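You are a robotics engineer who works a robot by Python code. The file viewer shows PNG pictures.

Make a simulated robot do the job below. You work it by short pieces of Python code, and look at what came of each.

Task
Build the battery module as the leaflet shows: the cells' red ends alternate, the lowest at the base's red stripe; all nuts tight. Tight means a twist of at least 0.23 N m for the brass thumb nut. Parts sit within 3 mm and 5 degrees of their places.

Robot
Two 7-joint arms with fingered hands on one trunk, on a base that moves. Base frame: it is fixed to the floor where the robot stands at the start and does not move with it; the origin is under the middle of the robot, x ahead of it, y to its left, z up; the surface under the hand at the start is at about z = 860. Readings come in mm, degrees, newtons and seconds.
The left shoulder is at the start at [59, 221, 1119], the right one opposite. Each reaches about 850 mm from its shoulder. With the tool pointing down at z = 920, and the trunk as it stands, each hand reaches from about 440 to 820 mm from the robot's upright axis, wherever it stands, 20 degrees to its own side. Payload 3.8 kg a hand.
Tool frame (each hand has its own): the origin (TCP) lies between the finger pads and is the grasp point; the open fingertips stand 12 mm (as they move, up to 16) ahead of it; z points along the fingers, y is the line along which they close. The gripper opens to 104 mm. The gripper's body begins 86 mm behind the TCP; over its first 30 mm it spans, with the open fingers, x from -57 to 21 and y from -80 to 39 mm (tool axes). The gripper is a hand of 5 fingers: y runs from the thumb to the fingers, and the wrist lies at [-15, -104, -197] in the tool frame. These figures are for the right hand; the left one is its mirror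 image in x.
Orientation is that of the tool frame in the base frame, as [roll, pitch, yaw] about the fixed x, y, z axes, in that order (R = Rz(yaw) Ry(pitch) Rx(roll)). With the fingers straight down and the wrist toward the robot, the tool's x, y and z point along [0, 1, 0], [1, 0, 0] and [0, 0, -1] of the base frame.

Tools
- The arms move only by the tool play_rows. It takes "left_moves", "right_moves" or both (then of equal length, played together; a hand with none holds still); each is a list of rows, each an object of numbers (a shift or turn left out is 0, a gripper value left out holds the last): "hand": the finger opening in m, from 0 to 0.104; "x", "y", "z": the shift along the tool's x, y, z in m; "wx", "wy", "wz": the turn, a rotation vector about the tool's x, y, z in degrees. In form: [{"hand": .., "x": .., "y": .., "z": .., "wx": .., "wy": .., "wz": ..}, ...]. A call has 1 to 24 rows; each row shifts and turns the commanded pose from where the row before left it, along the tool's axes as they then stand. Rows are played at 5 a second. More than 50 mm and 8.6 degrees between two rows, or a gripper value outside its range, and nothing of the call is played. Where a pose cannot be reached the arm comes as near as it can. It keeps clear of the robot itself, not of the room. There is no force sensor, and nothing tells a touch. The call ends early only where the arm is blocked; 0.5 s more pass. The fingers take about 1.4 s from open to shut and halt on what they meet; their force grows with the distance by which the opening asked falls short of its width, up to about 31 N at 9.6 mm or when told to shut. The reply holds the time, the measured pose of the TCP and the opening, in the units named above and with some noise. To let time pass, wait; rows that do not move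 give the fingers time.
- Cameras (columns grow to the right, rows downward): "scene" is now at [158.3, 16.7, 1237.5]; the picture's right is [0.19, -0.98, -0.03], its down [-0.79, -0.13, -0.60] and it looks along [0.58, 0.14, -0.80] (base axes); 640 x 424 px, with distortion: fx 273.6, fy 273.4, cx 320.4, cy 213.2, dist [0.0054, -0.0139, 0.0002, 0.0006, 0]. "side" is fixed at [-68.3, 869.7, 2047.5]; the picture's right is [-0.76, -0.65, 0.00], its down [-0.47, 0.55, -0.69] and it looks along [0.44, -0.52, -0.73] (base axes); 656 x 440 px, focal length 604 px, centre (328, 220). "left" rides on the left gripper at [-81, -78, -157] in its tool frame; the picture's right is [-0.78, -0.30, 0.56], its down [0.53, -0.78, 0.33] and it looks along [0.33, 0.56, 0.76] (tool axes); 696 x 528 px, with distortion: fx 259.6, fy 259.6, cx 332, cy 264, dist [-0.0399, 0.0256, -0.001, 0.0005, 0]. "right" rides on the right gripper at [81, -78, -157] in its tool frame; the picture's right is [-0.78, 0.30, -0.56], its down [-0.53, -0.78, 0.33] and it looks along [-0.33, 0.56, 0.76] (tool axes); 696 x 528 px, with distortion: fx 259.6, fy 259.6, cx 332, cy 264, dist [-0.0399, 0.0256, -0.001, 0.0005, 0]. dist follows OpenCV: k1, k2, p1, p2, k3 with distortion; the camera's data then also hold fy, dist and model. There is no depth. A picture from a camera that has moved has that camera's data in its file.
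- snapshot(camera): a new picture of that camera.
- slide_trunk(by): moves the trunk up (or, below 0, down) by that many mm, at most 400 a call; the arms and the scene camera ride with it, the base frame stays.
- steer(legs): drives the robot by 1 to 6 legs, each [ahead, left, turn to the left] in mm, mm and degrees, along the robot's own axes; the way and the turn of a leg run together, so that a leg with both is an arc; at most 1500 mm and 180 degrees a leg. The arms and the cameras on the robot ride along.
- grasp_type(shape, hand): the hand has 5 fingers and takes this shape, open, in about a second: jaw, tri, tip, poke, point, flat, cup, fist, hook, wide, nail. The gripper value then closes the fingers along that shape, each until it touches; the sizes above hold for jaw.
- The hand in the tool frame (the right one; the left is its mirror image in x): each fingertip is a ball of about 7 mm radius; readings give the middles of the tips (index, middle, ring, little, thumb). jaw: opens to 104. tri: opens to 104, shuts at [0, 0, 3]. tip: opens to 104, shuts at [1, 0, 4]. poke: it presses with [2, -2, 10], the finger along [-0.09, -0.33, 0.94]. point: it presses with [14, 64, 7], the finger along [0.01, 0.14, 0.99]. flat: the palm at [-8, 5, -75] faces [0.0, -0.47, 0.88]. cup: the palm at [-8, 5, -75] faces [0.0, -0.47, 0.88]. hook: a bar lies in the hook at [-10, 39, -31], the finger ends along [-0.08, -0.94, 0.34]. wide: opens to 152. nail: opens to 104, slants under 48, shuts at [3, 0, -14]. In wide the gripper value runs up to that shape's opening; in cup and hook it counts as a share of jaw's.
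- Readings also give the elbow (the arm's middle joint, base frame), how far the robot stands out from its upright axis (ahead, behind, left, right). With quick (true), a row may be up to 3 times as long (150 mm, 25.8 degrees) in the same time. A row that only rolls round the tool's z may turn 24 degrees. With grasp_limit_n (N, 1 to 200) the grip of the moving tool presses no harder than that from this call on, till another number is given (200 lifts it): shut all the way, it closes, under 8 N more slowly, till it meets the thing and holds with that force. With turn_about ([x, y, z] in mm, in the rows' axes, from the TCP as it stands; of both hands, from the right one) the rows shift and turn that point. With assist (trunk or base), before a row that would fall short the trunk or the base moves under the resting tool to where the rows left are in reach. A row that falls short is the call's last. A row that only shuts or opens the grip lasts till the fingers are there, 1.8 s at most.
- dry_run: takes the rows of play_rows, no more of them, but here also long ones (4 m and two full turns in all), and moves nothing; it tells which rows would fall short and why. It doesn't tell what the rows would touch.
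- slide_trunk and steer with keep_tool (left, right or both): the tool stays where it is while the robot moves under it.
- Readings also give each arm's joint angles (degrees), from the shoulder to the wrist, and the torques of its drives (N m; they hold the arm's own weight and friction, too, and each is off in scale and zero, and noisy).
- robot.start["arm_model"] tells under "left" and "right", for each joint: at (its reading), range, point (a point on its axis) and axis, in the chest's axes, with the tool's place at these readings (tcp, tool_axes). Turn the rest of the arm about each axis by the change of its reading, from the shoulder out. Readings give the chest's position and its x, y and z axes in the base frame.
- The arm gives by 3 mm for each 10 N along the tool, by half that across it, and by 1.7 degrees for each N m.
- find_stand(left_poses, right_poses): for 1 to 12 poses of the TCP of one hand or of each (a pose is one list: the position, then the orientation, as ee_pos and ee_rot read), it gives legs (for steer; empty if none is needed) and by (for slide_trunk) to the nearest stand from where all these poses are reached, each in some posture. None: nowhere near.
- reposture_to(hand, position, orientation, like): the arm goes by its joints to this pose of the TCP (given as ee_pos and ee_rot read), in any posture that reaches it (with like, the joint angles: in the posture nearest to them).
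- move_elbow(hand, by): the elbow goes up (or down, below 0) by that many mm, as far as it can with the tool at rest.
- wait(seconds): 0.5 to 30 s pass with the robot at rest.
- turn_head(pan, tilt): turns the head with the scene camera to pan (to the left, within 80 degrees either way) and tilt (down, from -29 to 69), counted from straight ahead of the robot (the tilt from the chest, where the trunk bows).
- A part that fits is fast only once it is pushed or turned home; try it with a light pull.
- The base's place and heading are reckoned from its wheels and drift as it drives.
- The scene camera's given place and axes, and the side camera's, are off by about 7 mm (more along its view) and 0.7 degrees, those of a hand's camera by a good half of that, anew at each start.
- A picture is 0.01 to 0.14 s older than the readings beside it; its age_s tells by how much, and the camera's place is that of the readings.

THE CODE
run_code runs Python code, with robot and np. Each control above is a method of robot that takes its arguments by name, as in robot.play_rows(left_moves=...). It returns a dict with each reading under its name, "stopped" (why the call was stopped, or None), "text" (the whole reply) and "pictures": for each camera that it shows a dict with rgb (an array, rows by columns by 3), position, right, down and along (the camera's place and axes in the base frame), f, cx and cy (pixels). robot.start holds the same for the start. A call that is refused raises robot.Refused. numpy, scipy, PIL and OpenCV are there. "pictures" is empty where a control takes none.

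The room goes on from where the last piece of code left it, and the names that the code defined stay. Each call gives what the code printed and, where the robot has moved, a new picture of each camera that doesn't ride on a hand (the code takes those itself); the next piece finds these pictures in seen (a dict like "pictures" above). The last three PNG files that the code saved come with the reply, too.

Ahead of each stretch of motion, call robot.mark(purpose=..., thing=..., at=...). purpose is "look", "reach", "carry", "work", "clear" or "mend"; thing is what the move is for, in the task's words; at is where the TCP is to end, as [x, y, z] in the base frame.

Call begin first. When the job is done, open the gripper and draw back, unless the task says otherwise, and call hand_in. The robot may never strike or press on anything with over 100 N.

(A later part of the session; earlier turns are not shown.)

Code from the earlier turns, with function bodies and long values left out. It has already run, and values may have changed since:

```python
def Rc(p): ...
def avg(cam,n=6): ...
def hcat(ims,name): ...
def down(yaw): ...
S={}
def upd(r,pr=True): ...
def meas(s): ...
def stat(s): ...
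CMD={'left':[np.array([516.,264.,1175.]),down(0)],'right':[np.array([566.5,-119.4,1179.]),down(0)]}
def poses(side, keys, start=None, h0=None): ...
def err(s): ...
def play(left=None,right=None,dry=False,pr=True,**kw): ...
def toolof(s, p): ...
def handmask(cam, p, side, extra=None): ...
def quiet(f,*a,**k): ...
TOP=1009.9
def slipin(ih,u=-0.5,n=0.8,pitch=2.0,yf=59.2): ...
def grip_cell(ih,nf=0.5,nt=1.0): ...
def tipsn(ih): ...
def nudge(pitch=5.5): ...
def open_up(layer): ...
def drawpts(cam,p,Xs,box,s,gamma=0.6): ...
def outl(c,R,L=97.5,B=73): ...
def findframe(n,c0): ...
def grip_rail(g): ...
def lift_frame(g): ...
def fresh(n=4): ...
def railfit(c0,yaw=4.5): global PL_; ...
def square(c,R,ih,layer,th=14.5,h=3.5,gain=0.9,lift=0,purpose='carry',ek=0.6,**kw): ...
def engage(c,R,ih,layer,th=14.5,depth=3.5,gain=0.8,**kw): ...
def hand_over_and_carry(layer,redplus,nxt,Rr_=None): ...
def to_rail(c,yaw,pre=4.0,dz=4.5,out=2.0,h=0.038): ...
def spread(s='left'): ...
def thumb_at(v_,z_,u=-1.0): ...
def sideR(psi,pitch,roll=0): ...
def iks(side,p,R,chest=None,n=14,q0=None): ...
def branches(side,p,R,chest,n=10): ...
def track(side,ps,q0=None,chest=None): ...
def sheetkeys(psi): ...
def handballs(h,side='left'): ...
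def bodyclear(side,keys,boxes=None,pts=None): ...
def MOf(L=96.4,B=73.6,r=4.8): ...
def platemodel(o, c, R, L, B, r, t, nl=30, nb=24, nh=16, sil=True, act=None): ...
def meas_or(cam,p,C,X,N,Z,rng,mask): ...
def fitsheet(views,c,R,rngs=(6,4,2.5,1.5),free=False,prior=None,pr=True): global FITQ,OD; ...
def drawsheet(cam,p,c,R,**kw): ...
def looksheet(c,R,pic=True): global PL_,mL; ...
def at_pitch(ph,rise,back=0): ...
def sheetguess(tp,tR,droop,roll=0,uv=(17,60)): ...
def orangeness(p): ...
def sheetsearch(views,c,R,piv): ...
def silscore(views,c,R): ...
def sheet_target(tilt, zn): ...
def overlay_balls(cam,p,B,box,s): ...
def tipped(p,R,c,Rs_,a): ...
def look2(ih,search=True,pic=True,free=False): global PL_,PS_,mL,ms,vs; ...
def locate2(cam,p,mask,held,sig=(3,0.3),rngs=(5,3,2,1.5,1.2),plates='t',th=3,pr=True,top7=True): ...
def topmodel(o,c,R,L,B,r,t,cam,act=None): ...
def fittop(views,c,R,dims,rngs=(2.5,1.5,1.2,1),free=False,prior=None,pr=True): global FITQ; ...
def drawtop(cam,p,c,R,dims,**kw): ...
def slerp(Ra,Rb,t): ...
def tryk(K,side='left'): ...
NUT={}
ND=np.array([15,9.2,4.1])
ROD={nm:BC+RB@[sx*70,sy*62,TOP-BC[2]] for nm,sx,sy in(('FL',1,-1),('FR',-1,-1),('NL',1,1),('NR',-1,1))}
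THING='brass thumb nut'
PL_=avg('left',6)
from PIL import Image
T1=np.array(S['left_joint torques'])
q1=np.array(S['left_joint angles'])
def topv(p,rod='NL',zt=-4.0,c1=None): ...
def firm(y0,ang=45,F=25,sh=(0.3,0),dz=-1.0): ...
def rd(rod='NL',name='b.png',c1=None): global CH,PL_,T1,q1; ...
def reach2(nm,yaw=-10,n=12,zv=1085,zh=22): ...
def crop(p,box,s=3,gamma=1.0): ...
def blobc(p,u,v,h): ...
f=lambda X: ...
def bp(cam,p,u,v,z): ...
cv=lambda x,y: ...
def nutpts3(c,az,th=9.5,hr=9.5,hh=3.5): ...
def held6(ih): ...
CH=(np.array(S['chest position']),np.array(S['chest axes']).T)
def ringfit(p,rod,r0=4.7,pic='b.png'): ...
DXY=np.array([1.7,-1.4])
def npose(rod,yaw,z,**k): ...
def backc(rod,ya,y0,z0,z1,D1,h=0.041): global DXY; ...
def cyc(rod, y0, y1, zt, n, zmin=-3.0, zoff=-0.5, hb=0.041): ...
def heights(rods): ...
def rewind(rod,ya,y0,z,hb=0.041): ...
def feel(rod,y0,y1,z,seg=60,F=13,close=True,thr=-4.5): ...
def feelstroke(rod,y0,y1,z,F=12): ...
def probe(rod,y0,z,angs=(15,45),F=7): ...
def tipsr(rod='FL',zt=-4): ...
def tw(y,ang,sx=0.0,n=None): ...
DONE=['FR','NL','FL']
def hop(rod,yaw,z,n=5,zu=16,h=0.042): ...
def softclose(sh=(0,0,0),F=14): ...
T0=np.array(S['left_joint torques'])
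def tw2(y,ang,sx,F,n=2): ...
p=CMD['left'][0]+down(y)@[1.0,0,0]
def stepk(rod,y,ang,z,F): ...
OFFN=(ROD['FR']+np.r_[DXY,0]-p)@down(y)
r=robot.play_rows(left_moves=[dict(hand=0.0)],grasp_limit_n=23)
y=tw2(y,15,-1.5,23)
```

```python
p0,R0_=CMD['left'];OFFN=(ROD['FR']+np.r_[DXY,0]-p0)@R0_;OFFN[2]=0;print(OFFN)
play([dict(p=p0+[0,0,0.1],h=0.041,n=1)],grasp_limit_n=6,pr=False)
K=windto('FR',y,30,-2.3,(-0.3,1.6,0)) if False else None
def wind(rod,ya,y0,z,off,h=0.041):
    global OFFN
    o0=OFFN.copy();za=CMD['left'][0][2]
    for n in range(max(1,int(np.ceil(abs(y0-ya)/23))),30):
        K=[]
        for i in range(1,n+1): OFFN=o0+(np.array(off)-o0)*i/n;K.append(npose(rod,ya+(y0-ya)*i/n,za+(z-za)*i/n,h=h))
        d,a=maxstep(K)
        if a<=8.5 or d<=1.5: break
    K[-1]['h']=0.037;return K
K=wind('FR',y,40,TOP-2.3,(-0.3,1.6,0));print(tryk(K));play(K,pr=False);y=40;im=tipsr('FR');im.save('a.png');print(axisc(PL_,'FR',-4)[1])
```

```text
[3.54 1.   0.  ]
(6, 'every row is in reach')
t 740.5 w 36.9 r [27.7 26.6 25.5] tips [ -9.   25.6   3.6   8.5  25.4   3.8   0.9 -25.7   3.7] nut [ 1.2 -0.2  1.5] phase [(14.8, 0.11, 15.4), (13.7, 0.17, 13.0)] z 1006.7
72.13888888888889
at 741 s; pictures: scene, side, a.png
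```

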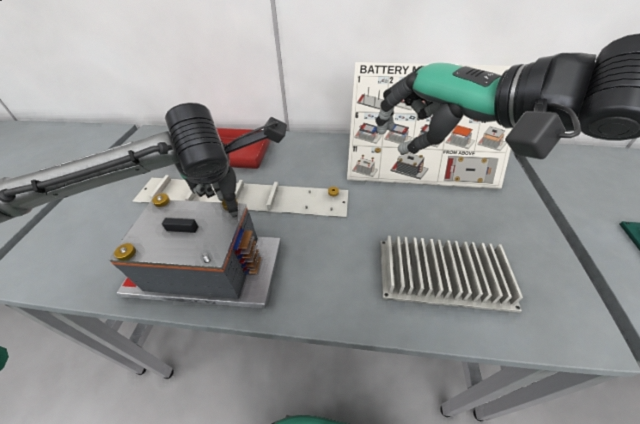

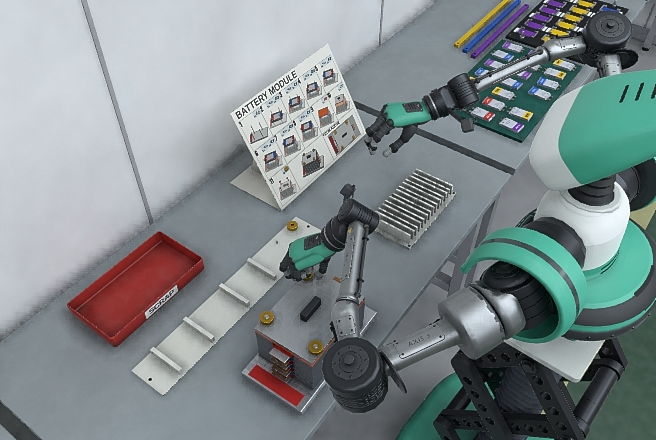

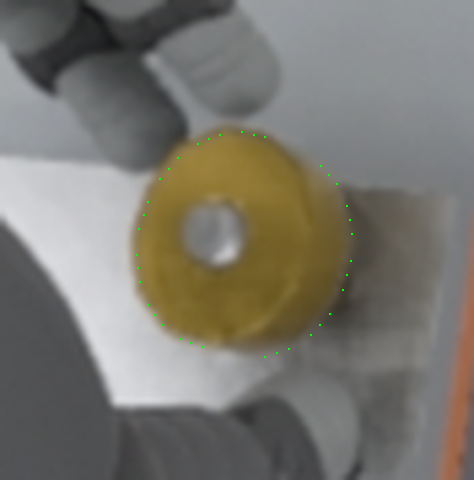

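```python
def cmean(o):
    w=np.array([min(a[1],0.2) if a[1]<0.35 else 0.02 for a in o]);z=(w*np.exp(1j*np.radians([12*a[0] for a in o]))).sum();return np.degrees(np.angle(z))/12%30
def rdq(rod):
    global T1,q1,CH
    T1=np.array(S['left_joint torques']);q1=np.array(S['left_joint angles']);CH=(np.array(S['chest position']),np.array(S['chest axes']).T)
    o,ih,im=quiet(looknut,rod,-4.0,4,None);t=np.array(S['left_fingertips'])[[0,1,4]]
    return cmean(o),ih,t,o,im
def runon(rod,y,ymin,F=16,step=20):
    ph,ih,t,o,im=rdq(rod);print('start',round(ph,1),o,'nut',ih.round(1),'r',np.linalg.norm(t[:,:2]-ih[:2],axis=1).round(1));ims=[im]
    while y-step>=ymin:
        p=CMD['left'][0]+down(y-step)@[float(np.clip(0.4*(ih[0]+0.7),-1.2,1.2)) if ih[0]>-0.7 else 0,0,0]
        play([dict(p=p,R=down(y-step),n=1)],grasp_limit_n=F,pr=False);y-=step
        p2,ih,t,o,im=rdq(rod);d=(p2-ph-5)%30-25;ph=p2;ims.append(im)
        print('yaw',y,'turned',round(d,1),o,'nut',ih.round(1),'tips x',t[:,0],'r',np.linalg.norm(t[:,:2]-ih[:2],axis=1).round(1),'err',(err('left')[0]@CMD['left'][1]).round(1))
        if d>-9 or abs(ih[0])>4: break
    hcat(ims[-3:],'a.png');return y
softclose((1.7,0,-0.3),F=16)
y=runon('FR',40,-125)
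```

```text
start 11.7 [(12.7, 0.09, 15.3), (11.3, 0.26, 13.2)] nut [-1.6 -1.  -0.1] r [21.3 20.2 17. ]
yaw 20 turned 2.6 [(15.2, 0.15, 15.1), (12.8, 0.08, 13.4)] nut [-3.7 -1.  -0.9] tips x [-8.1  9.  -4.2] r [21.7 20.5 15.7] err [ 2.8 -0.5  1.9]
at 744 s; pictures: scene, side, a.png
```

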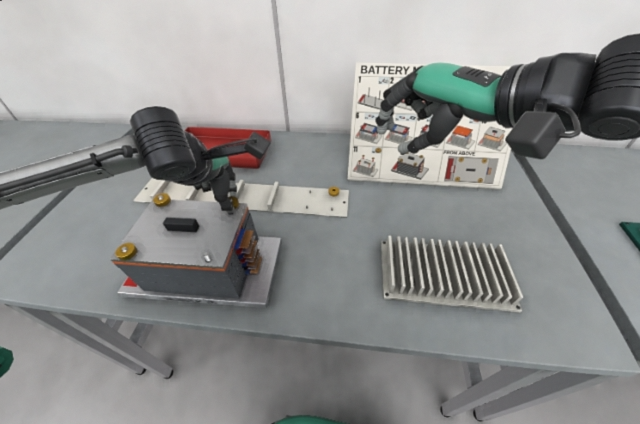

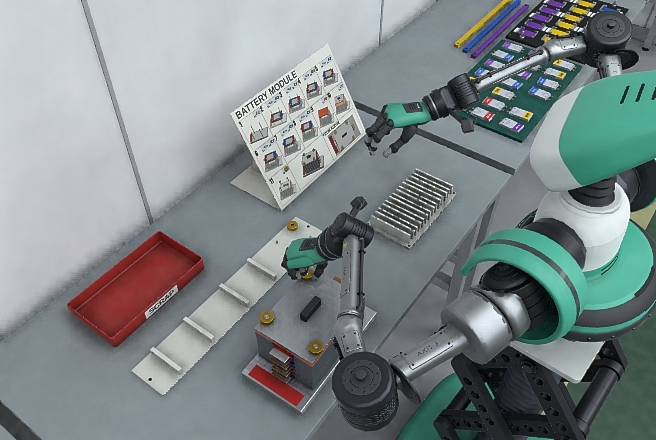

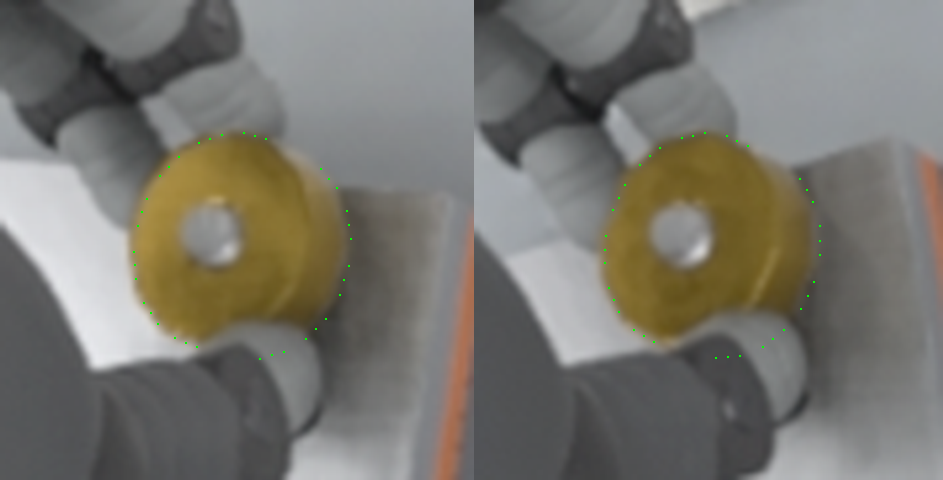

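```python
y=tw2(y,16,-3.0,27);ph,ih,t,o,im=rdq('FR');print(ph,o,ih.round(1),t.ravel(),(err('left')[0]@CMD['left'][1]).round(1),T1);im.save('a.png')
```

```text
15.782004387164681 [(11.7, 0.09, 15.1), (18.2, 0.14, 13.3)] [-3.5 -0.6 -1.7] [-10.2  19.    4.1   9.3  13.1   1.7  -7.2 -16.1   1.3] [ 5.8 -1.4  2.2] [ 9.47  0.76  7.09  6.05  0.06  2.53 -0.03]
at 745 s; pictures: scene, side, a.png
```

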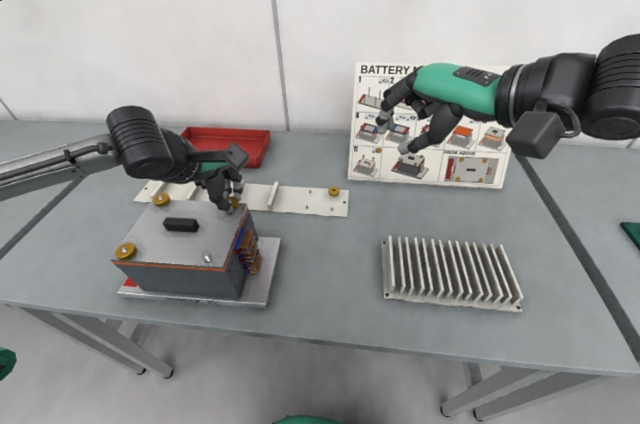

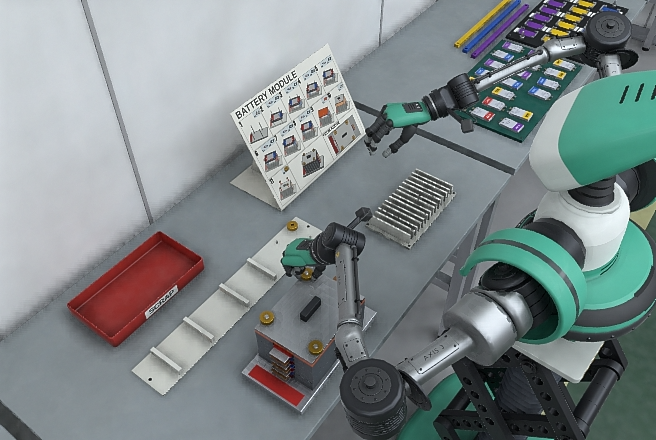

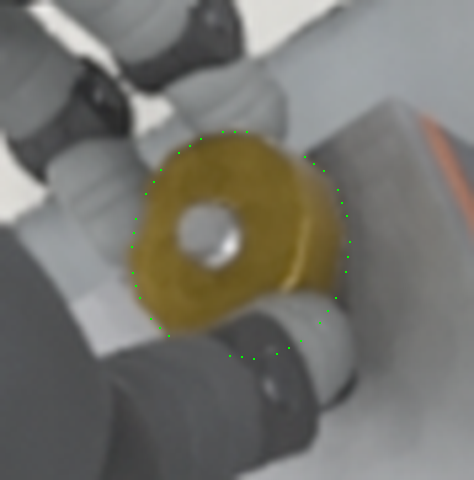

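```python
w=wrench(T1-np.array([8.91,5.93,6.39,3.04,-0.88,0.38,-0.04]),q1,ROD['FR']-[0,0,7]);print(w[:3]@CMD['left'][1]);print(np.round(jac(q1,ROD['FR']-[0,0,7]),3),S['left_gripper_width'])
```

```text
F [ 2.1 -9.2  0.2] M [-0.01  0.02 -0.44] +- 0.09 res [-0.04 -0.29  0.25 -0.38  0.05 -0.   -0.01]
[-9.3   1.49 -0.24]
[[ 0.24  0.    0.42 -0.   -1.    0.  ]
 [-0.04  0.48  0.03  0.59  0.    0.81]
 [ 0.24  0.01  0.41 -0.15 -0.98  0.11]
 [-0.21 -0.37  0.06 -0.13 -0.09 -0.99]
 [-0.15 -0.13 -0.07 -0.67  0.74  0.02]
 [ 0.11 -0.18  0.07 -0.64 -0.57 -0.52]
 [ 0.02 -0.04  0.01 -0.6  -0.05  0.8 ]] 18.5
at 745 s; pictures: none, as the robot has not moved
```

```python
robot.mark(purpose='clear',thing=THING,at=[506,272,1008])
p0,R0_=CMD['left']
play([dict(p=p0+R0_@[3,0,0],h=0.036,n=1),dict(p=p0+R0_@[4,0,-0.5],h=0.043,n=1)],pr=False);stat('left')
w=wrench(T1-np.array(S['left_joint torques']),q1,ROD['FR']-[0,0,7]);im=tipsr('FR');im.save('a.png');print(axisc(PL_,'FR',-4)[1])
K,g=reach2('nFR',yaw=-10,n=10,zv=1070,zh=18);print(g,maxstep(K),tryk(K+[dict(p=g-[0,0,3],n=1)]));bodyclear('left',K)
```

```text
left [503.6, 273.8, 1006.0] [-180.0, 0.1, 94.1] w 44.3 q [56.6, 79.8, -60.7, 128.8, 50.5, -66.9, 58.5] tq [9.7, 5.37, 6.82, 2.44, -0.75, 0.26, -0.09] tips [[-9.3, 29.0, 4.1], [9.5, 28.6, 3.9], [25.2, -6.3, -55.8], [36.3, -7.8, -62.2], [-1.5, -29.4, 3.2]]
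F [ 3.  -9.6 -0.8] M [ 0.01 -0.02 -0.41] +- 0.09 res [-0.64  0.51  0.01  0.35 -0.04  0.02  0.  ]
t 746.4 w 44.3 r [30.  31.  29.3] tips [ -9.3  29.    4.1   9.5  28.6   3.9  -1.5 -29.4   3.2] nut [-2.1 -0.1 -0.2] phase [(14.6, 0.15, 15.4), (13.3, 0.15, 13.2)] z 1006.0
74.11111111111111
[712.56 102.32 879.4 ] (np.float64(41.6), np.float64(1.4)) (12, 'every row is in reach')
left {'module': (34.2, 0), 'tabs': (52.4, 0), 'base': (148.2, 0), 'handle': (55.5, 0), 'table': (27.7, 10), 'nutFR': (22.1, 0), 'nutNL': (156.2, 0), 'tray': (203.7, 10), 'board': (21.9, 10), 'nutFL': (110.3, 0), 'rods': (21.6, 0)}
at 746 s; pictures: scene, side, a.png
```

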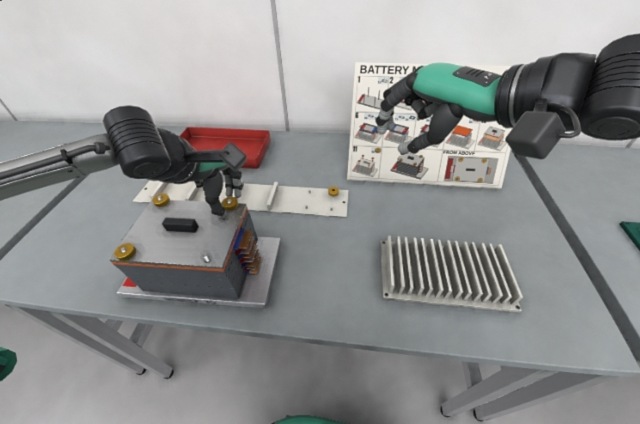

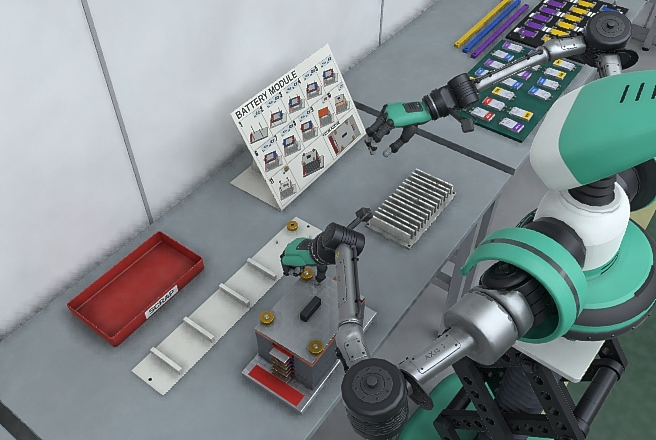

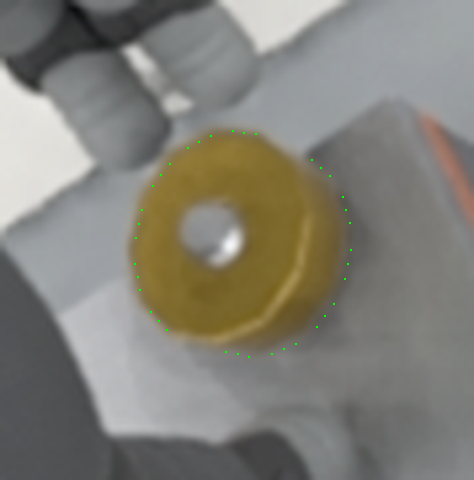

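```python
OFFN=np.array([-0.4,0.7,0])
K,g=reach2('nFR',yaw=-10,n=10,zv=1070,zh=18);K[1]['p']=K[1]['p']+[2,-1.5,0]
K=[dict(p=CMD['left'][0]+[0,0,10],n=1)]+K
robot.mark(purpose='reach',thing=THING,at=g.round(1).tolist())
play(K,grasp_limit_n=6);stat('left')
ih=gripcheck('nFR');tp,tR=toolof('left',PL_);print(phase2(PL_,tp+tR@ih[0]))
Image.fromarray(PL_['rgb']).save('b.png')
```

```text
left t 749.3 n 12 at [714.4, 105.5, 897.0] err [-1.06  4.74 -0.4 ] [0.02, 0.1, -0.0] w 44.8 q [64.7, 23.7, -69.3, 64.2, 43.7, -54.1, 33.9]
left [714.4, 105.5, 897.0] [-179.9, 0.0, 80.0] w 44.8 q [64.7, 23.7, -69.3, 64.2, 43.7, -54.1, 33.9] tq [18.75, 0.67, 5.82, 5.01, -0.61, 0.5, -0.03] tips [[-9.3, 29.0, 4.1], [9.5, 28.6, 3.9], [24.7, -7.4, -55.9], [36.3, -7.8, -62.2], [-0.1, -30.0, 2.9]]
[715.25 100.54 877.73] 49 0.15 [-3.43  0.67 19.04] tcp [715.22 104.04 896.77]
[(4.4, 0.12, 14.5), (4.6, 0.21, 14.4)]
at 749 s; pictures: scene, side, a.png, b.png
```

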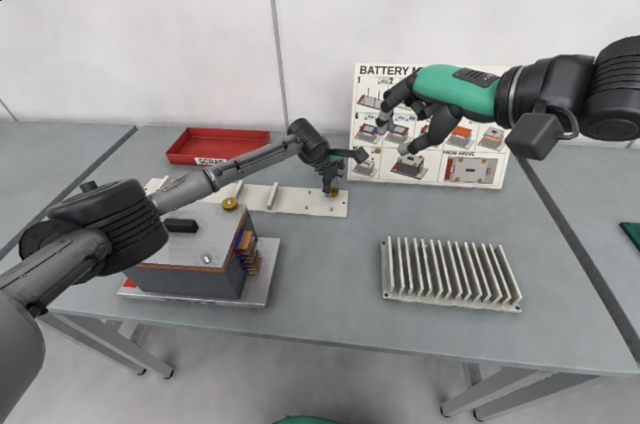

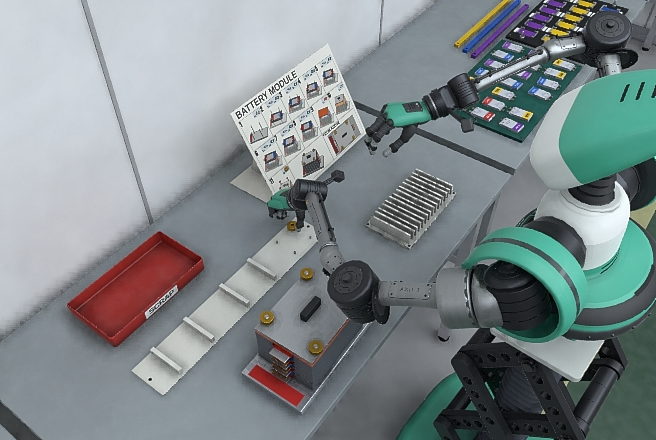

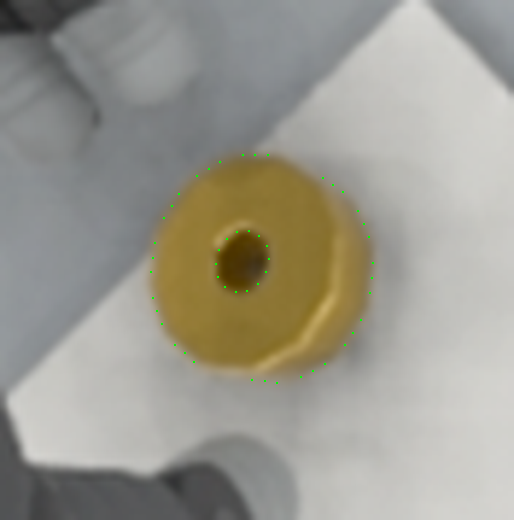

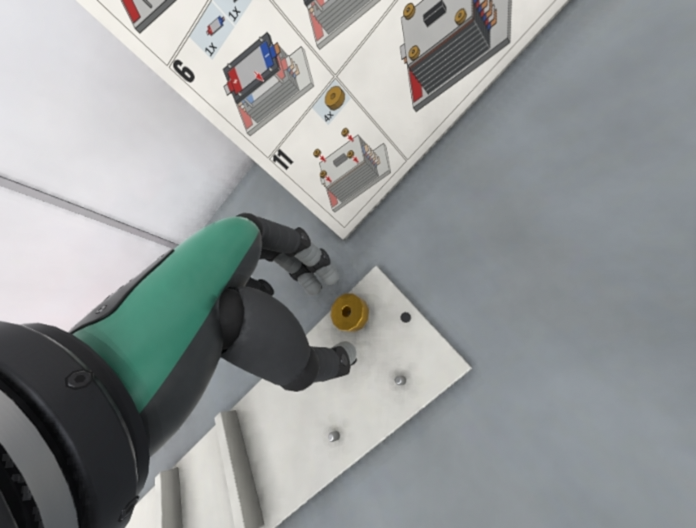

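```python
NUT['nFR']=(np.r_[NUT['nFR'][0][:2],877.2],NUT['nFR'][1])
p0,R0_=CMD['left'];g=p0+R0_@[-3.0,0.2,19.2]
play([dict(p=g+[0,0,6],h=0.041,n=1),dict(p=g+[0,0,0.15],h=0.038,n=1)],pr=False);stat('left');ih=gripcheck('nFR')
```

```text
left [713.8, 99.2, 876.7] [-179.9, 0.1, 80.1] w 38.7 q [63.3, 22.0, -69.7, 61.9, 42.4, -52.0, 34.3] tq [17.93, 0.64, 5.24, 5.18, -0.58, 0.52, -0.04] tips [[-9.1, 25.3, 3.8], [8.4, 25.7, 3.8], [25.0, -7.1, -54.9], [36.9, -8.2, -62.0], [-0.3, -27.0, 3.2]]
[714.41 100.47 877.2 ] 45 0.16 [ 1.6   1.02 -0.24] tcp [713.13  99.07 876.97]
at 751 s; pictures: scene, side, a.png
```

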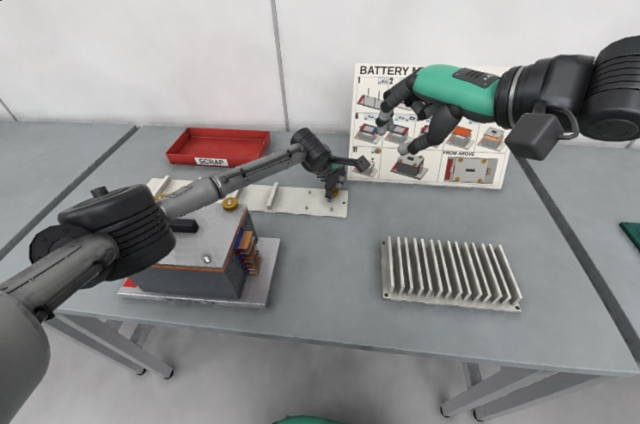

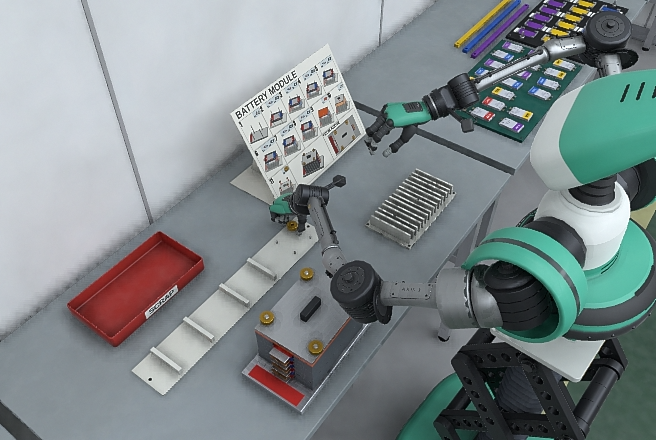

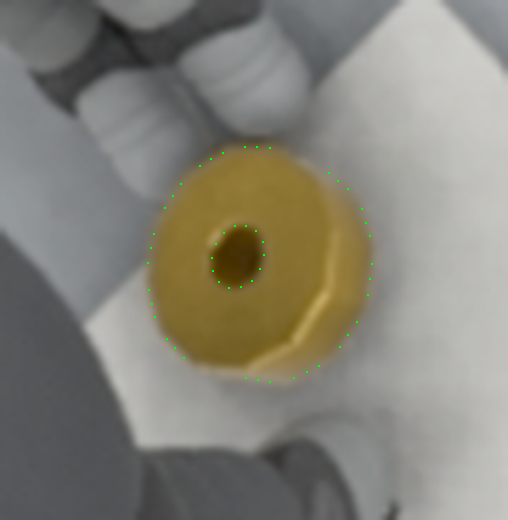

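```python
softclose((1.5,0.2,0),F=6);stat('left');ih=gripcheck('nFR');ih2=heldcheck(ih)
```

```text
left [713.9, 100.4, 876.5] [-179.9, 0.0, 80.1] w 25.1 q [63.3, 22.0, -69.6, 61.6, 42.5, -51.9, 34.1] tq [18.53, 0.84, 5.45, 5.26, -0.57, 0.6, -0.06] tips [[-7.4, 21.1, 3.8], [9.6, 19.6, 3.9], [24.9, -5.9, -64.0], [37.4, -6.6, -70.6], [0.4, -16.1, 2.5]]
[714.84 100.06 877.2 ] 32 0.13 [-0.05  0.76  0.42] tcp [714.1  100.24 877.62]
31 0.13 [0.45 1.21 1.38] w 25.1
at 754 s; pictures: scene, side, a.png
```

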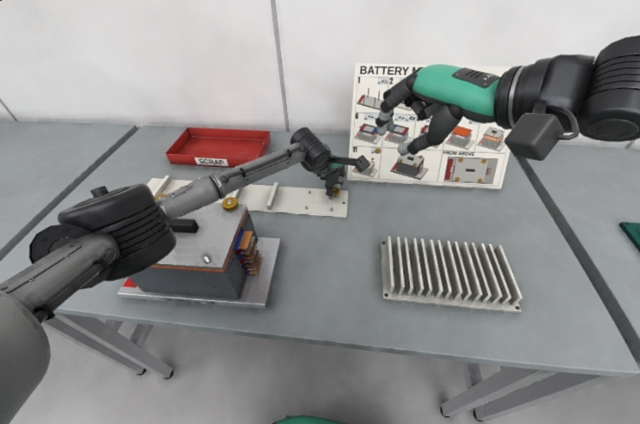

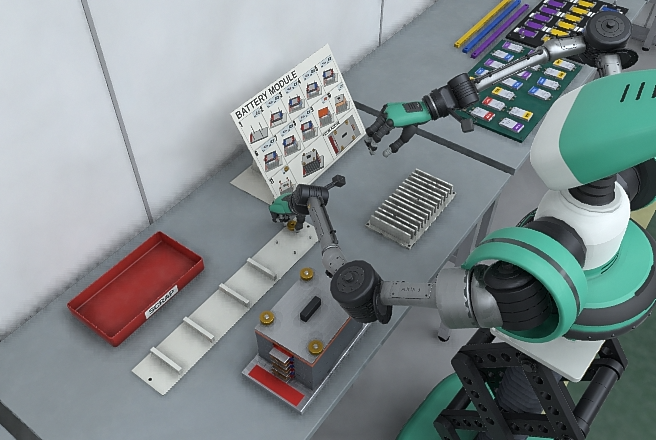

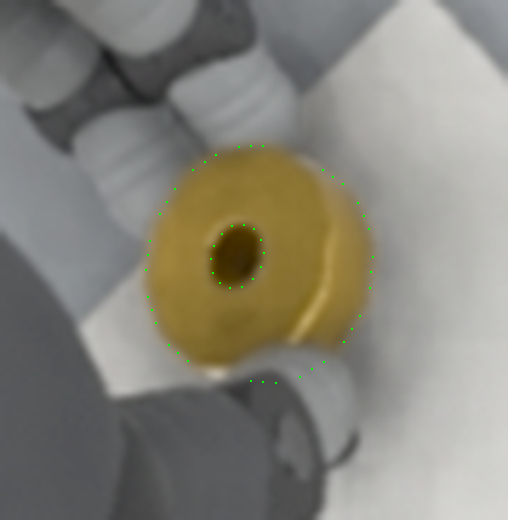

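```python
p0=CMD['left'][0].copy()
robot.mark(purpose='carry',thing=THING,at=[383,259,1028])
play([dict(p=p0+[0,0,z],n=1) for z in (6,14,28)]);stat('left')
ih2=held6(ih)
CH=(np.array(S['chest position']),np.array(S['chest axes']).T)
for dx in (-100,-125,-150):
    ch=(CH[0]+[dx,0,0],CH[1]);ps=[(npose('NR',yw,TOP)['p'],down(yw),0.03) for yw in range(40,-150,-20)]
    tr=track('left',ps,q0=[56,80,-60,128,50,-68,60],chest=ch);print(dx,[(round(e),round(m)) for q,e,m in tr])
```

```text
left t 754.8 n 3 at [713.4, 101.7, 904.5] err [-2.2   2.49 -1.85] [-0.1, 0.02, 0.1] w 23.3 q [65.9, 23.9, -70.1, 65.1, 44.4, -54.9, 34.8]
left [713.4, 101.7, 904.5] [180.0, 0.1, 80.1] w 23.3 q [65.9, 23.9, -70.1, 65.1, 44.4, -54.9, 34.8] tq [19.35, 0.72, 6.21, 4.71, -0.54, 0.54, -0.09] tips [[-7.4, 21.1, 3.8], [9.6, 19.6, 3.9], [25.1, -4.9, -66.2], [37.4, -5.2, -70.3], [0.4, -16.1, 2.5]]
32 0.13 [0.63 0.99 1.73] w 23.3
rpy [-1.5 -0.2  4.5] [0.35 0.67 1.02]
-100 [(0, 13), (0, 10), (0, 11), (0, 15), (0, 22), (0, 30), (0, 39), (0, 32), (0, 20), (0, 11)]
-125 [(0, 15), (0, 16), (0, 16), (0, 20), (0, 27), (0, 36), (0, 44), (0, 30), (0, 18), (0, 9)]
-150 [(0, 16), (0, 21), (0, 22), (0, 26), (0, 33), (0, 42), (0, 41), (0, 27), (0, 16), (0, 8)]
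at 755 s; pictures: scene, side, a.png
```

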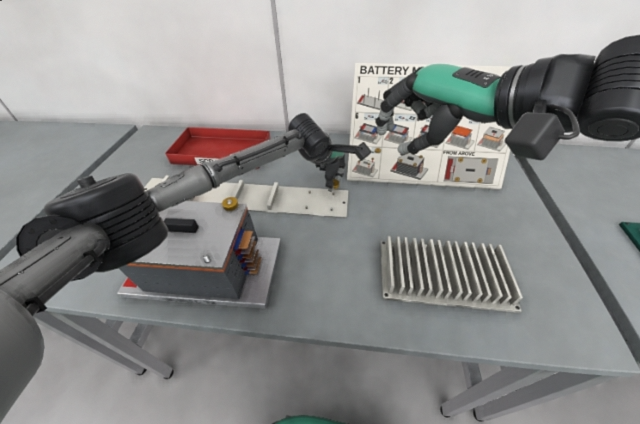

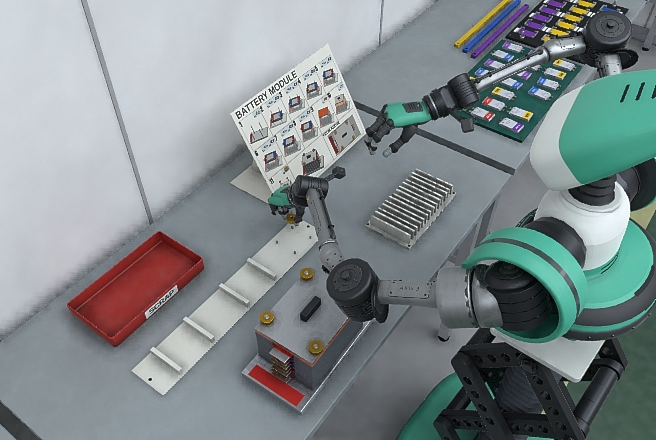

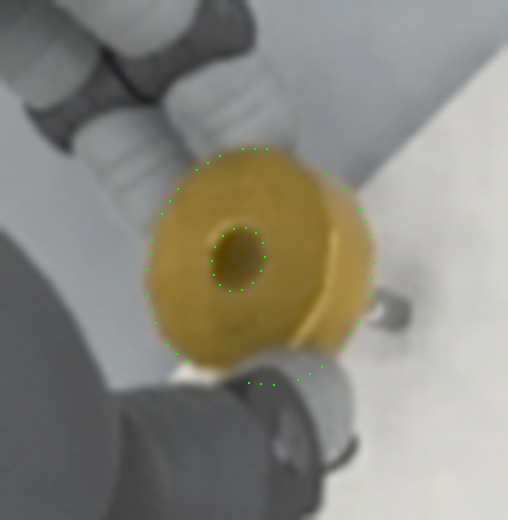

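```python
bodyclear('left',[(CMD['left'][0]+[-d,0,0],CMD['left'][1],0.026) for d in (40,80,130)])
robot.mark(purpose='carry',thing=THING,at=[588,102,905])
r=robot.steer(legs=[[-125,0,0]]);upd(r,False);print(r['stopped'],S['t'],S['robot x, y, heading'],S['left_ee_pos'],S['right_ee_pos'],S['chest position'],S['left_gripper_width'])
for s in ('left','right'): CMD[s]=list(meas(s))
ih3=held6(ih2)
for cam in ('scene','right'):
    p=avg(cam,6);m=ballmask(cam,p,handmask(cam,p,'left'),[(ROD[o]-[0,0,8],19) for o in DONE])
    x=locate4(cam,p,m,sig=(2.5,0.15),rngs=(4,3,2,1.5,1.2),nms=['NR']);print(cam,'world shift of camera',(Rc(p)@x[:3]).round(2),(Rc(p)@x[3:6]).round(2))
```

```text
left {'module': (95.2, 2), 'tabs': (92.2, 2), 'base': (94.3, 2), 'handle': (153.1, 2), 'table': (36.6, 0), 'nutFR': (103.4, 2), 'nutNL': (243.0, 2), 'tray': (221.1, 0), 'board': (30.8, 0), 'nutFL': (235.3, 2), 'rods': (110.4, 2)}
None 756.5 [-65.4, -0.8, -0.3] [585.9, 100.7, 907.9] [404.6, -13.9, 1162.1] [-83.2, 0.2, 1252.6] 22.9
32 0.1 [0.12 0.95 1.04] w 22.9
rpy [1.8 1.6 1.4] [0.2  1.13 1.33]
loc scene 122 0.28 [ 1.3  -1.25  0.74 -0.01  0.04  0.03]
scene world shift of camera [ 1.63 -1.01  0.32] [-0.01  0.01 -0.05]
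loc right 105 0.22 [ 2.6   0.67 -0.02 -0.04 -0.   -0.03]
right world shift of camera [ 1.67 -1.73  1.2 ] [-0.04  0.   -0.01]
at 756 s; pictures: scene, side, a.png
```

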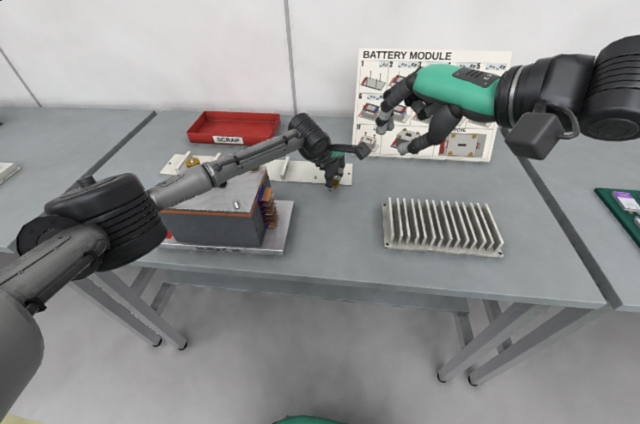

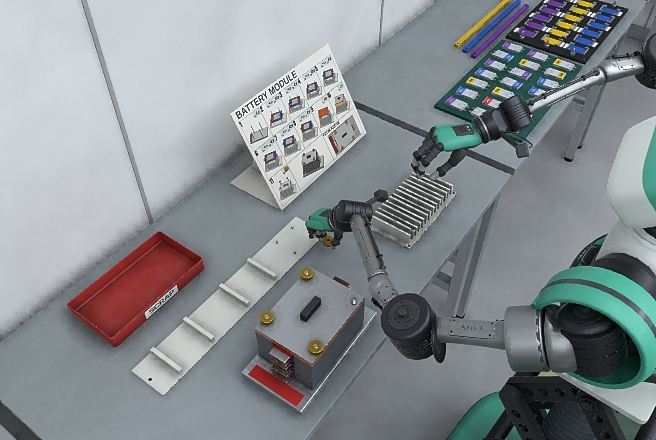

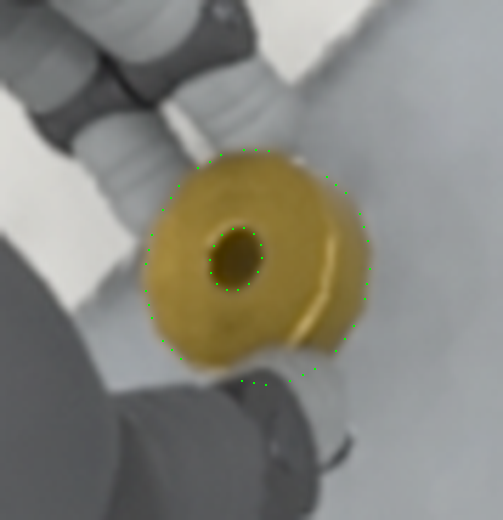

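```python
ihN=np.array([0.15,1.0,1.2]);RNh=ih3[1];DXY=np.array([-1.6,1.3])
K,pH=carry2('NR',40,off=DXY,n=10,zv=1080,zc=1046);K[-1]['p']=K[-1]['p']+[0,0,1.5];print(pH,maxstep(K),tryk(K+turnk('NR',40,-140,TOP+2,TOP-3)));bodyclear('left',K)
nutpts=np.array([[15*np.cos(a),15*np.sin(a),15] for a in np.arange(0,6.28,0.5)]);bodyclear('left',K,pts=nutpts)
```

```text
[ 380.37  259.61 1028.1 ] (np.float64(36.6), np.float64(5.0)) (21, 'every row is in reach')
left {'module': (25.7, 12), 'tabs': (48.8, 12), 'base': (104.5, 0), 'handle': (48.6, 12), 'table': (56.2, 0), 'nutFR': (64.7, 8), 'nutNL': (98.1, 12), 'tray': (273.5, 0), 'board': (65.6, 0), 'nutFL': (138.4, 12), 'rods': (9.1, 12)}
left {'module': (21.9, 12), 'tabs': (44.5, 12), 'base': (98.3, 0), 'handle': (55.0, 11), 'table': (52.3, 0), 'nutFR': (62.4, 8), 'nutNL': (111.4, 12), 'tray': (303.5, 0), 'board': (60.7, 0), 'nutFL': (155.3, 12), 'rods': (8.7, 12)}
at 756 s; pictures: scene, side
```

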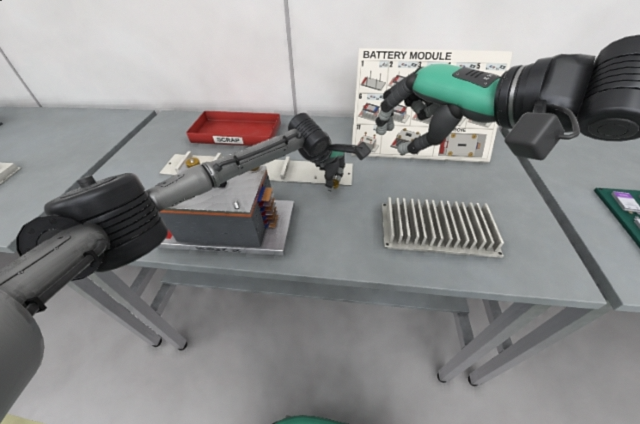

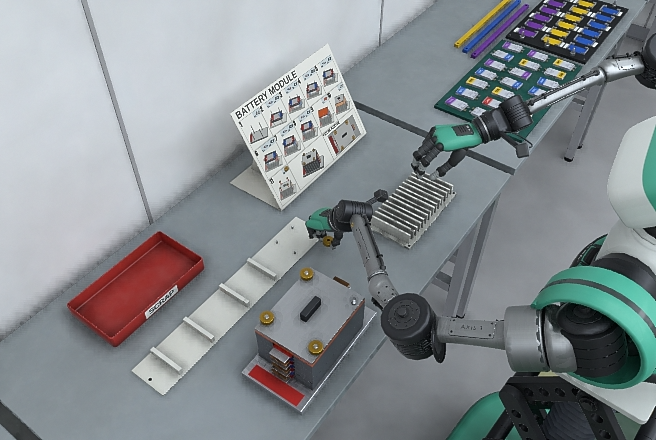

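```python
pr_,Rr_=meas('right');BR=handballs(0.024,'right');XR=pr_+BR[:,:3]@Rr_.T
def rclear(K):
    out=[]
    for p,R,h in poses('left',K):
        B=handballs(h,'left');X=p+B[:,:3]@R.T;out.append((np.linalg.norm(X[:,None]-XR[None],axis=2)-B[:,3][:,None]-BR[:,3][None]).min())
    return np.round(out)
cl=rclear(K);print(cl)
if cl.min()>25:
    robot.mark(purpose='carry',thing=THING,at=[381,260,1013])
    play(K);stat('left')
    c1,R1=checkn('NR',free=(0,1,5),others=DONE,nms=('NR',))
    Image.fromarray(PL_['rgb']).save('b.png')
    V=sideviews(c1,R1)
    c3,R3,d,k,q=fitnut(V+[('left',PL_,tipmask('left',PL_),1)],c1,R1,ND,free=(0,1,2),ph=False,hole=False,rngs=(2.5,1.5,1));print('all',(c3-ROD['NR']).round(2),k,round(q,2))
```

```text
[ 77.  57.  44.  38.  35.  36.  40.  45.  55.  70.  91. 105. 109.]
left t 760.0 n 13 at [382.7, 260.6, 1028.0] err [ 2.33  0.99 -1.6 ] [0.1, 0.35, -0.1] w 23.8 q [59.5, 62.1, -58.8, 126.0, 41.1, -103.4, 91.2]
left [382.7, 260.6, 1028.0] [-179.8, -0.3, 129.9] w 23.8 q [59.5, 62.1, -58.8, 126.0, 41.1, -103.4, 91.2] tq [11.08, 4.51, 6.43, 3.51, -0.99, -0.11, -0.03] tips [[-9.1, 20.6, 3.6], [9.6, 19.6, 3.9], [25.1, -4.9, -66.2], [37.4, -5.2, -70.3], [0.4, -16.1, 2.5]]
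loc left 48 0.13 [ 0.48 -1.15  3.12 -0.05  0.09 -0.13]
nut-rod [ 2.65  1.76 15.3 ] ray [-0.06 -0.72] rpy [ 0.3  0.1 51.4] 31 0.12 in hand [0.01 1.14 1.2 ] tcp-rod [ 1.79  1.02 16.51]
all [ 2.87  0.55 17.27] 55 0.21
at 760 s; pictures: scene, side, a.png, b.png, c.png
```

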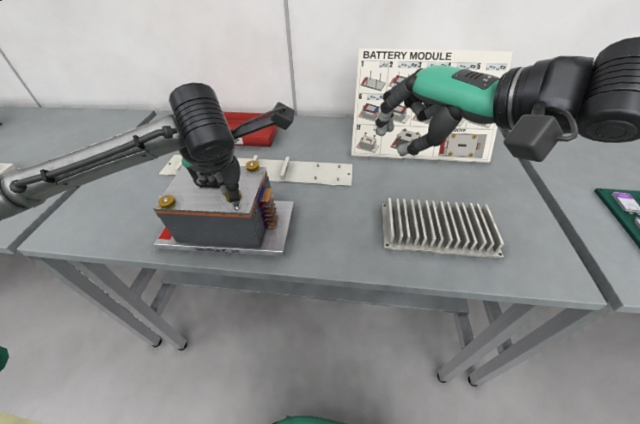

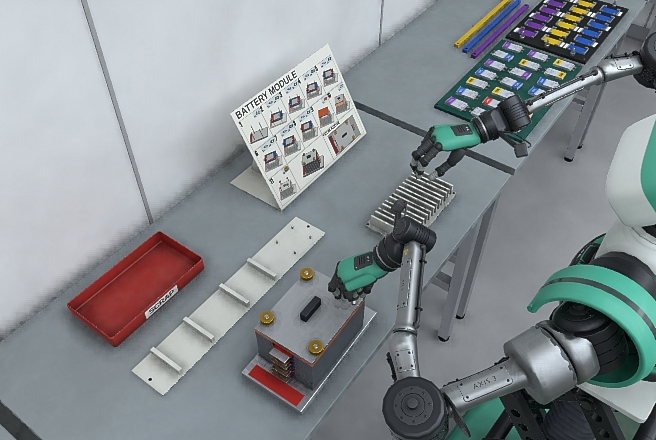

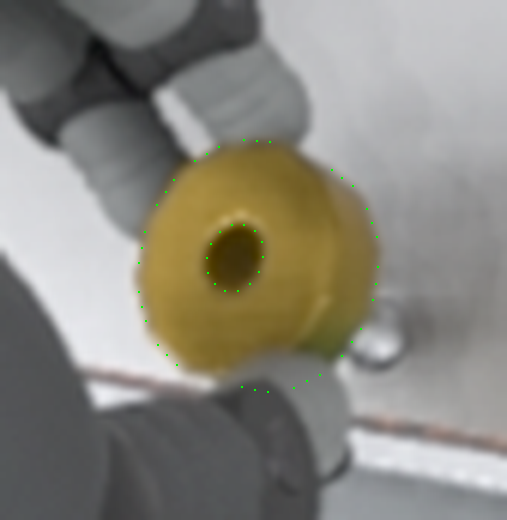

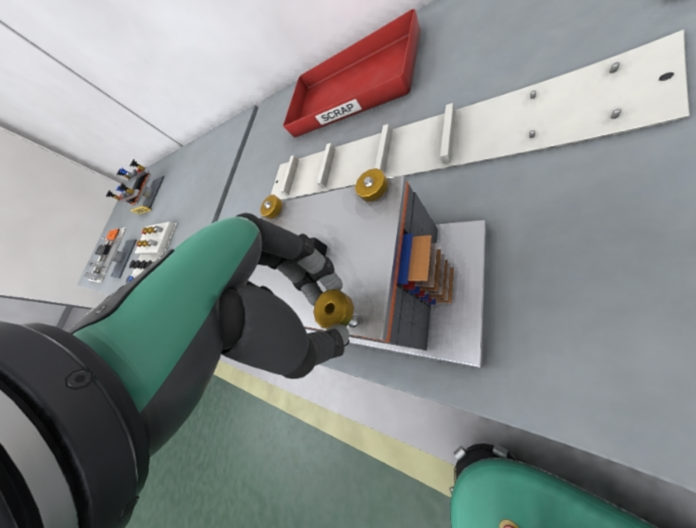

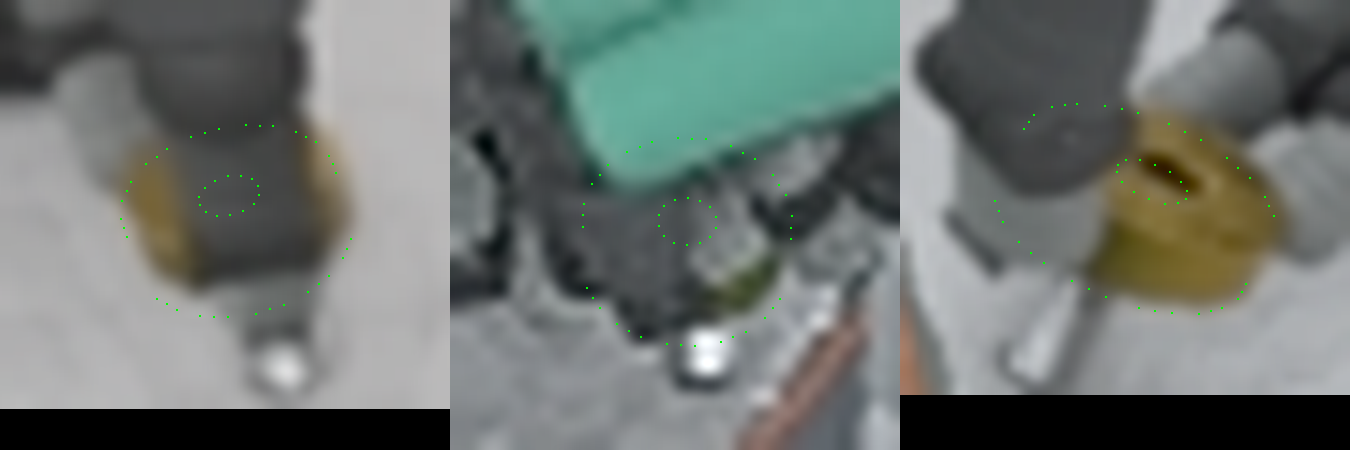

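```python
p0=CMD['left'][0].copy()
play([dict(p=p0+[-2.8,-0.5,-2.0],n=1)]);ihN=np.array([0.0,1.1,1.2])
c1,R1=checkn('NR',free=(0,1,5),others=DONE,nms=('NR',))
V=sideviews(c1,R1)
c3,R3,d,k,q=fitnut(V+[('left',PL_,tipmask('left',PL_),1)],c1,R1,ND,free=(0,1,2),ph=False,hole=False,rngs=(2.5,1.5,1));print('all',(c3-ROD['NR']).round(2),k,round(q,2));ringfit(PL_,'NR')
```

```text
left t 760.5 n 1 at [378.7, 259.4, 1026.8] err [ 1.13  0.29 -0.8 ] [0.17, 0.27, 0.1] w 23.9 q [59.0, 62.4, -58.9, 126.6, 40.9, -103.3, 91.7]
loc left 46 0.14 [ 1.41 -2.1   0.49  0.06  0.14 -0.1 ]
nut-rod [ 0.58  0.7  13.83] ray [-0.07 -0.71] rpy [ 0.4  0.1 52.1] 34 0.14 in hand [-0.3   1.26  1.2 ] tcp-rod [-0.57  0.12 15.03]
all [ 0.51 -0.1  14.99] 56 0.19
at 761 s; pictures: scene, side, a.png, c.png, b.png
```

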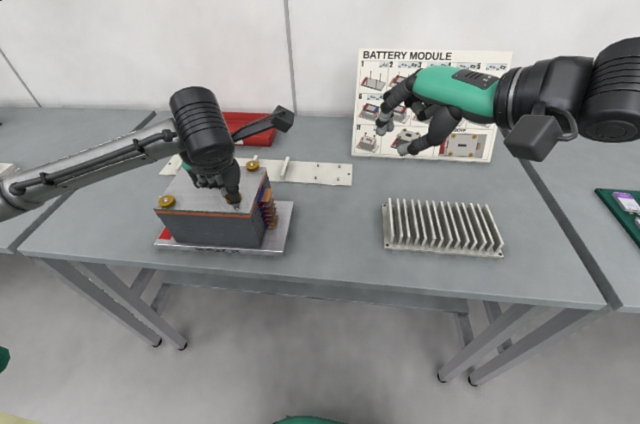

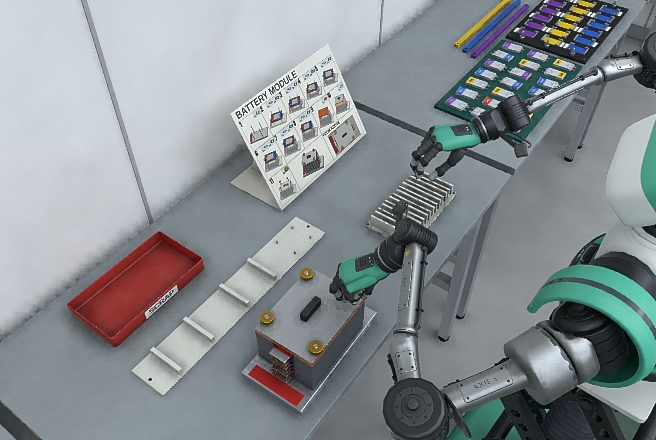

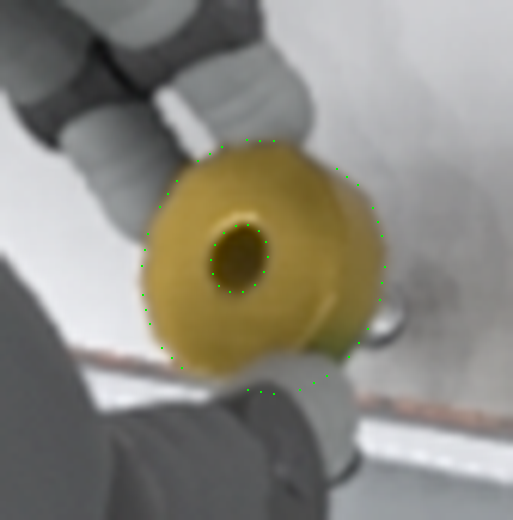

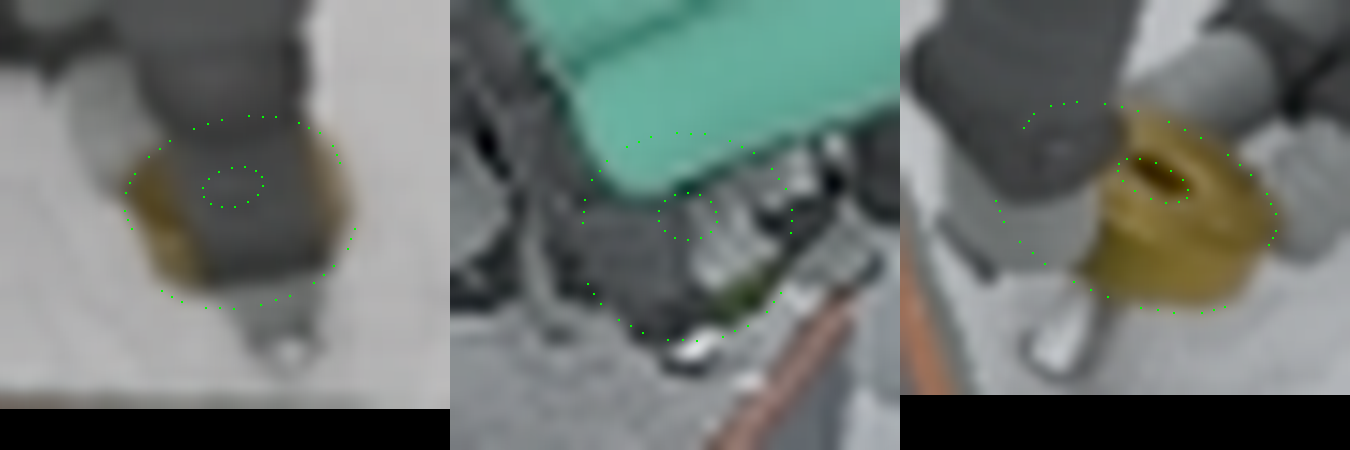

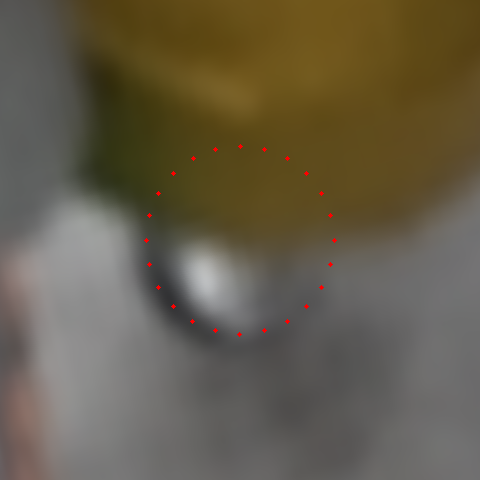

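```python
p0=CMD['left'][0].copy()+[-0.6,-0.2,0]
play([dict(p=p0+[0,0,-z],n=1) for z in (1.5,3.5,6.5)]);stat('left')
c1,R1=checkn('NR',free=(0,1,2,5),others=DONE,nms=())
V=sideviews(c1,R1)
```

```text
left t 761.6 n 3 at [379.2, 258.8, 1022.0] err [ 2.23 -0.11  0.9 ] [0.15, 0.13, 0.1] w 20.0 q [58.5, 62.5, -59.1, 126.6, 40.2, -102.7, 92.0]
left [379.2, 258.8, 1022.0] [180.0, -0.2, 130.1] w 20.0 q [58.5, 62.5, -59.1, 126.6, 40.2, -102.7, 92.0] tq [9.22, 4.2, 4.58, 3.08, -0.4, -0.03, -0.1] tips [[-9.3, 17.2, 4.0], [8.8, 17.3, 3.1], [26.1, -5.3, -65.5], [36.6, -5.4, -69.6], [-1.6, -11.5, 1.2]]
loc left 45 0.06 [ 0.12 -0.49 -1.52  0.15  0.    0.03]
nut-rod [-1.21 -4.24 17.73] ray [-0.06 -0.72] rpy [ 0.2 -0.2 54. ] 19 0.25 in hand [-3.32 -1.02 -4.06] tcp-rod [-2.56 -1.03 13.67]
at 762 s; pictures: scene, side, a.png, c.png
```

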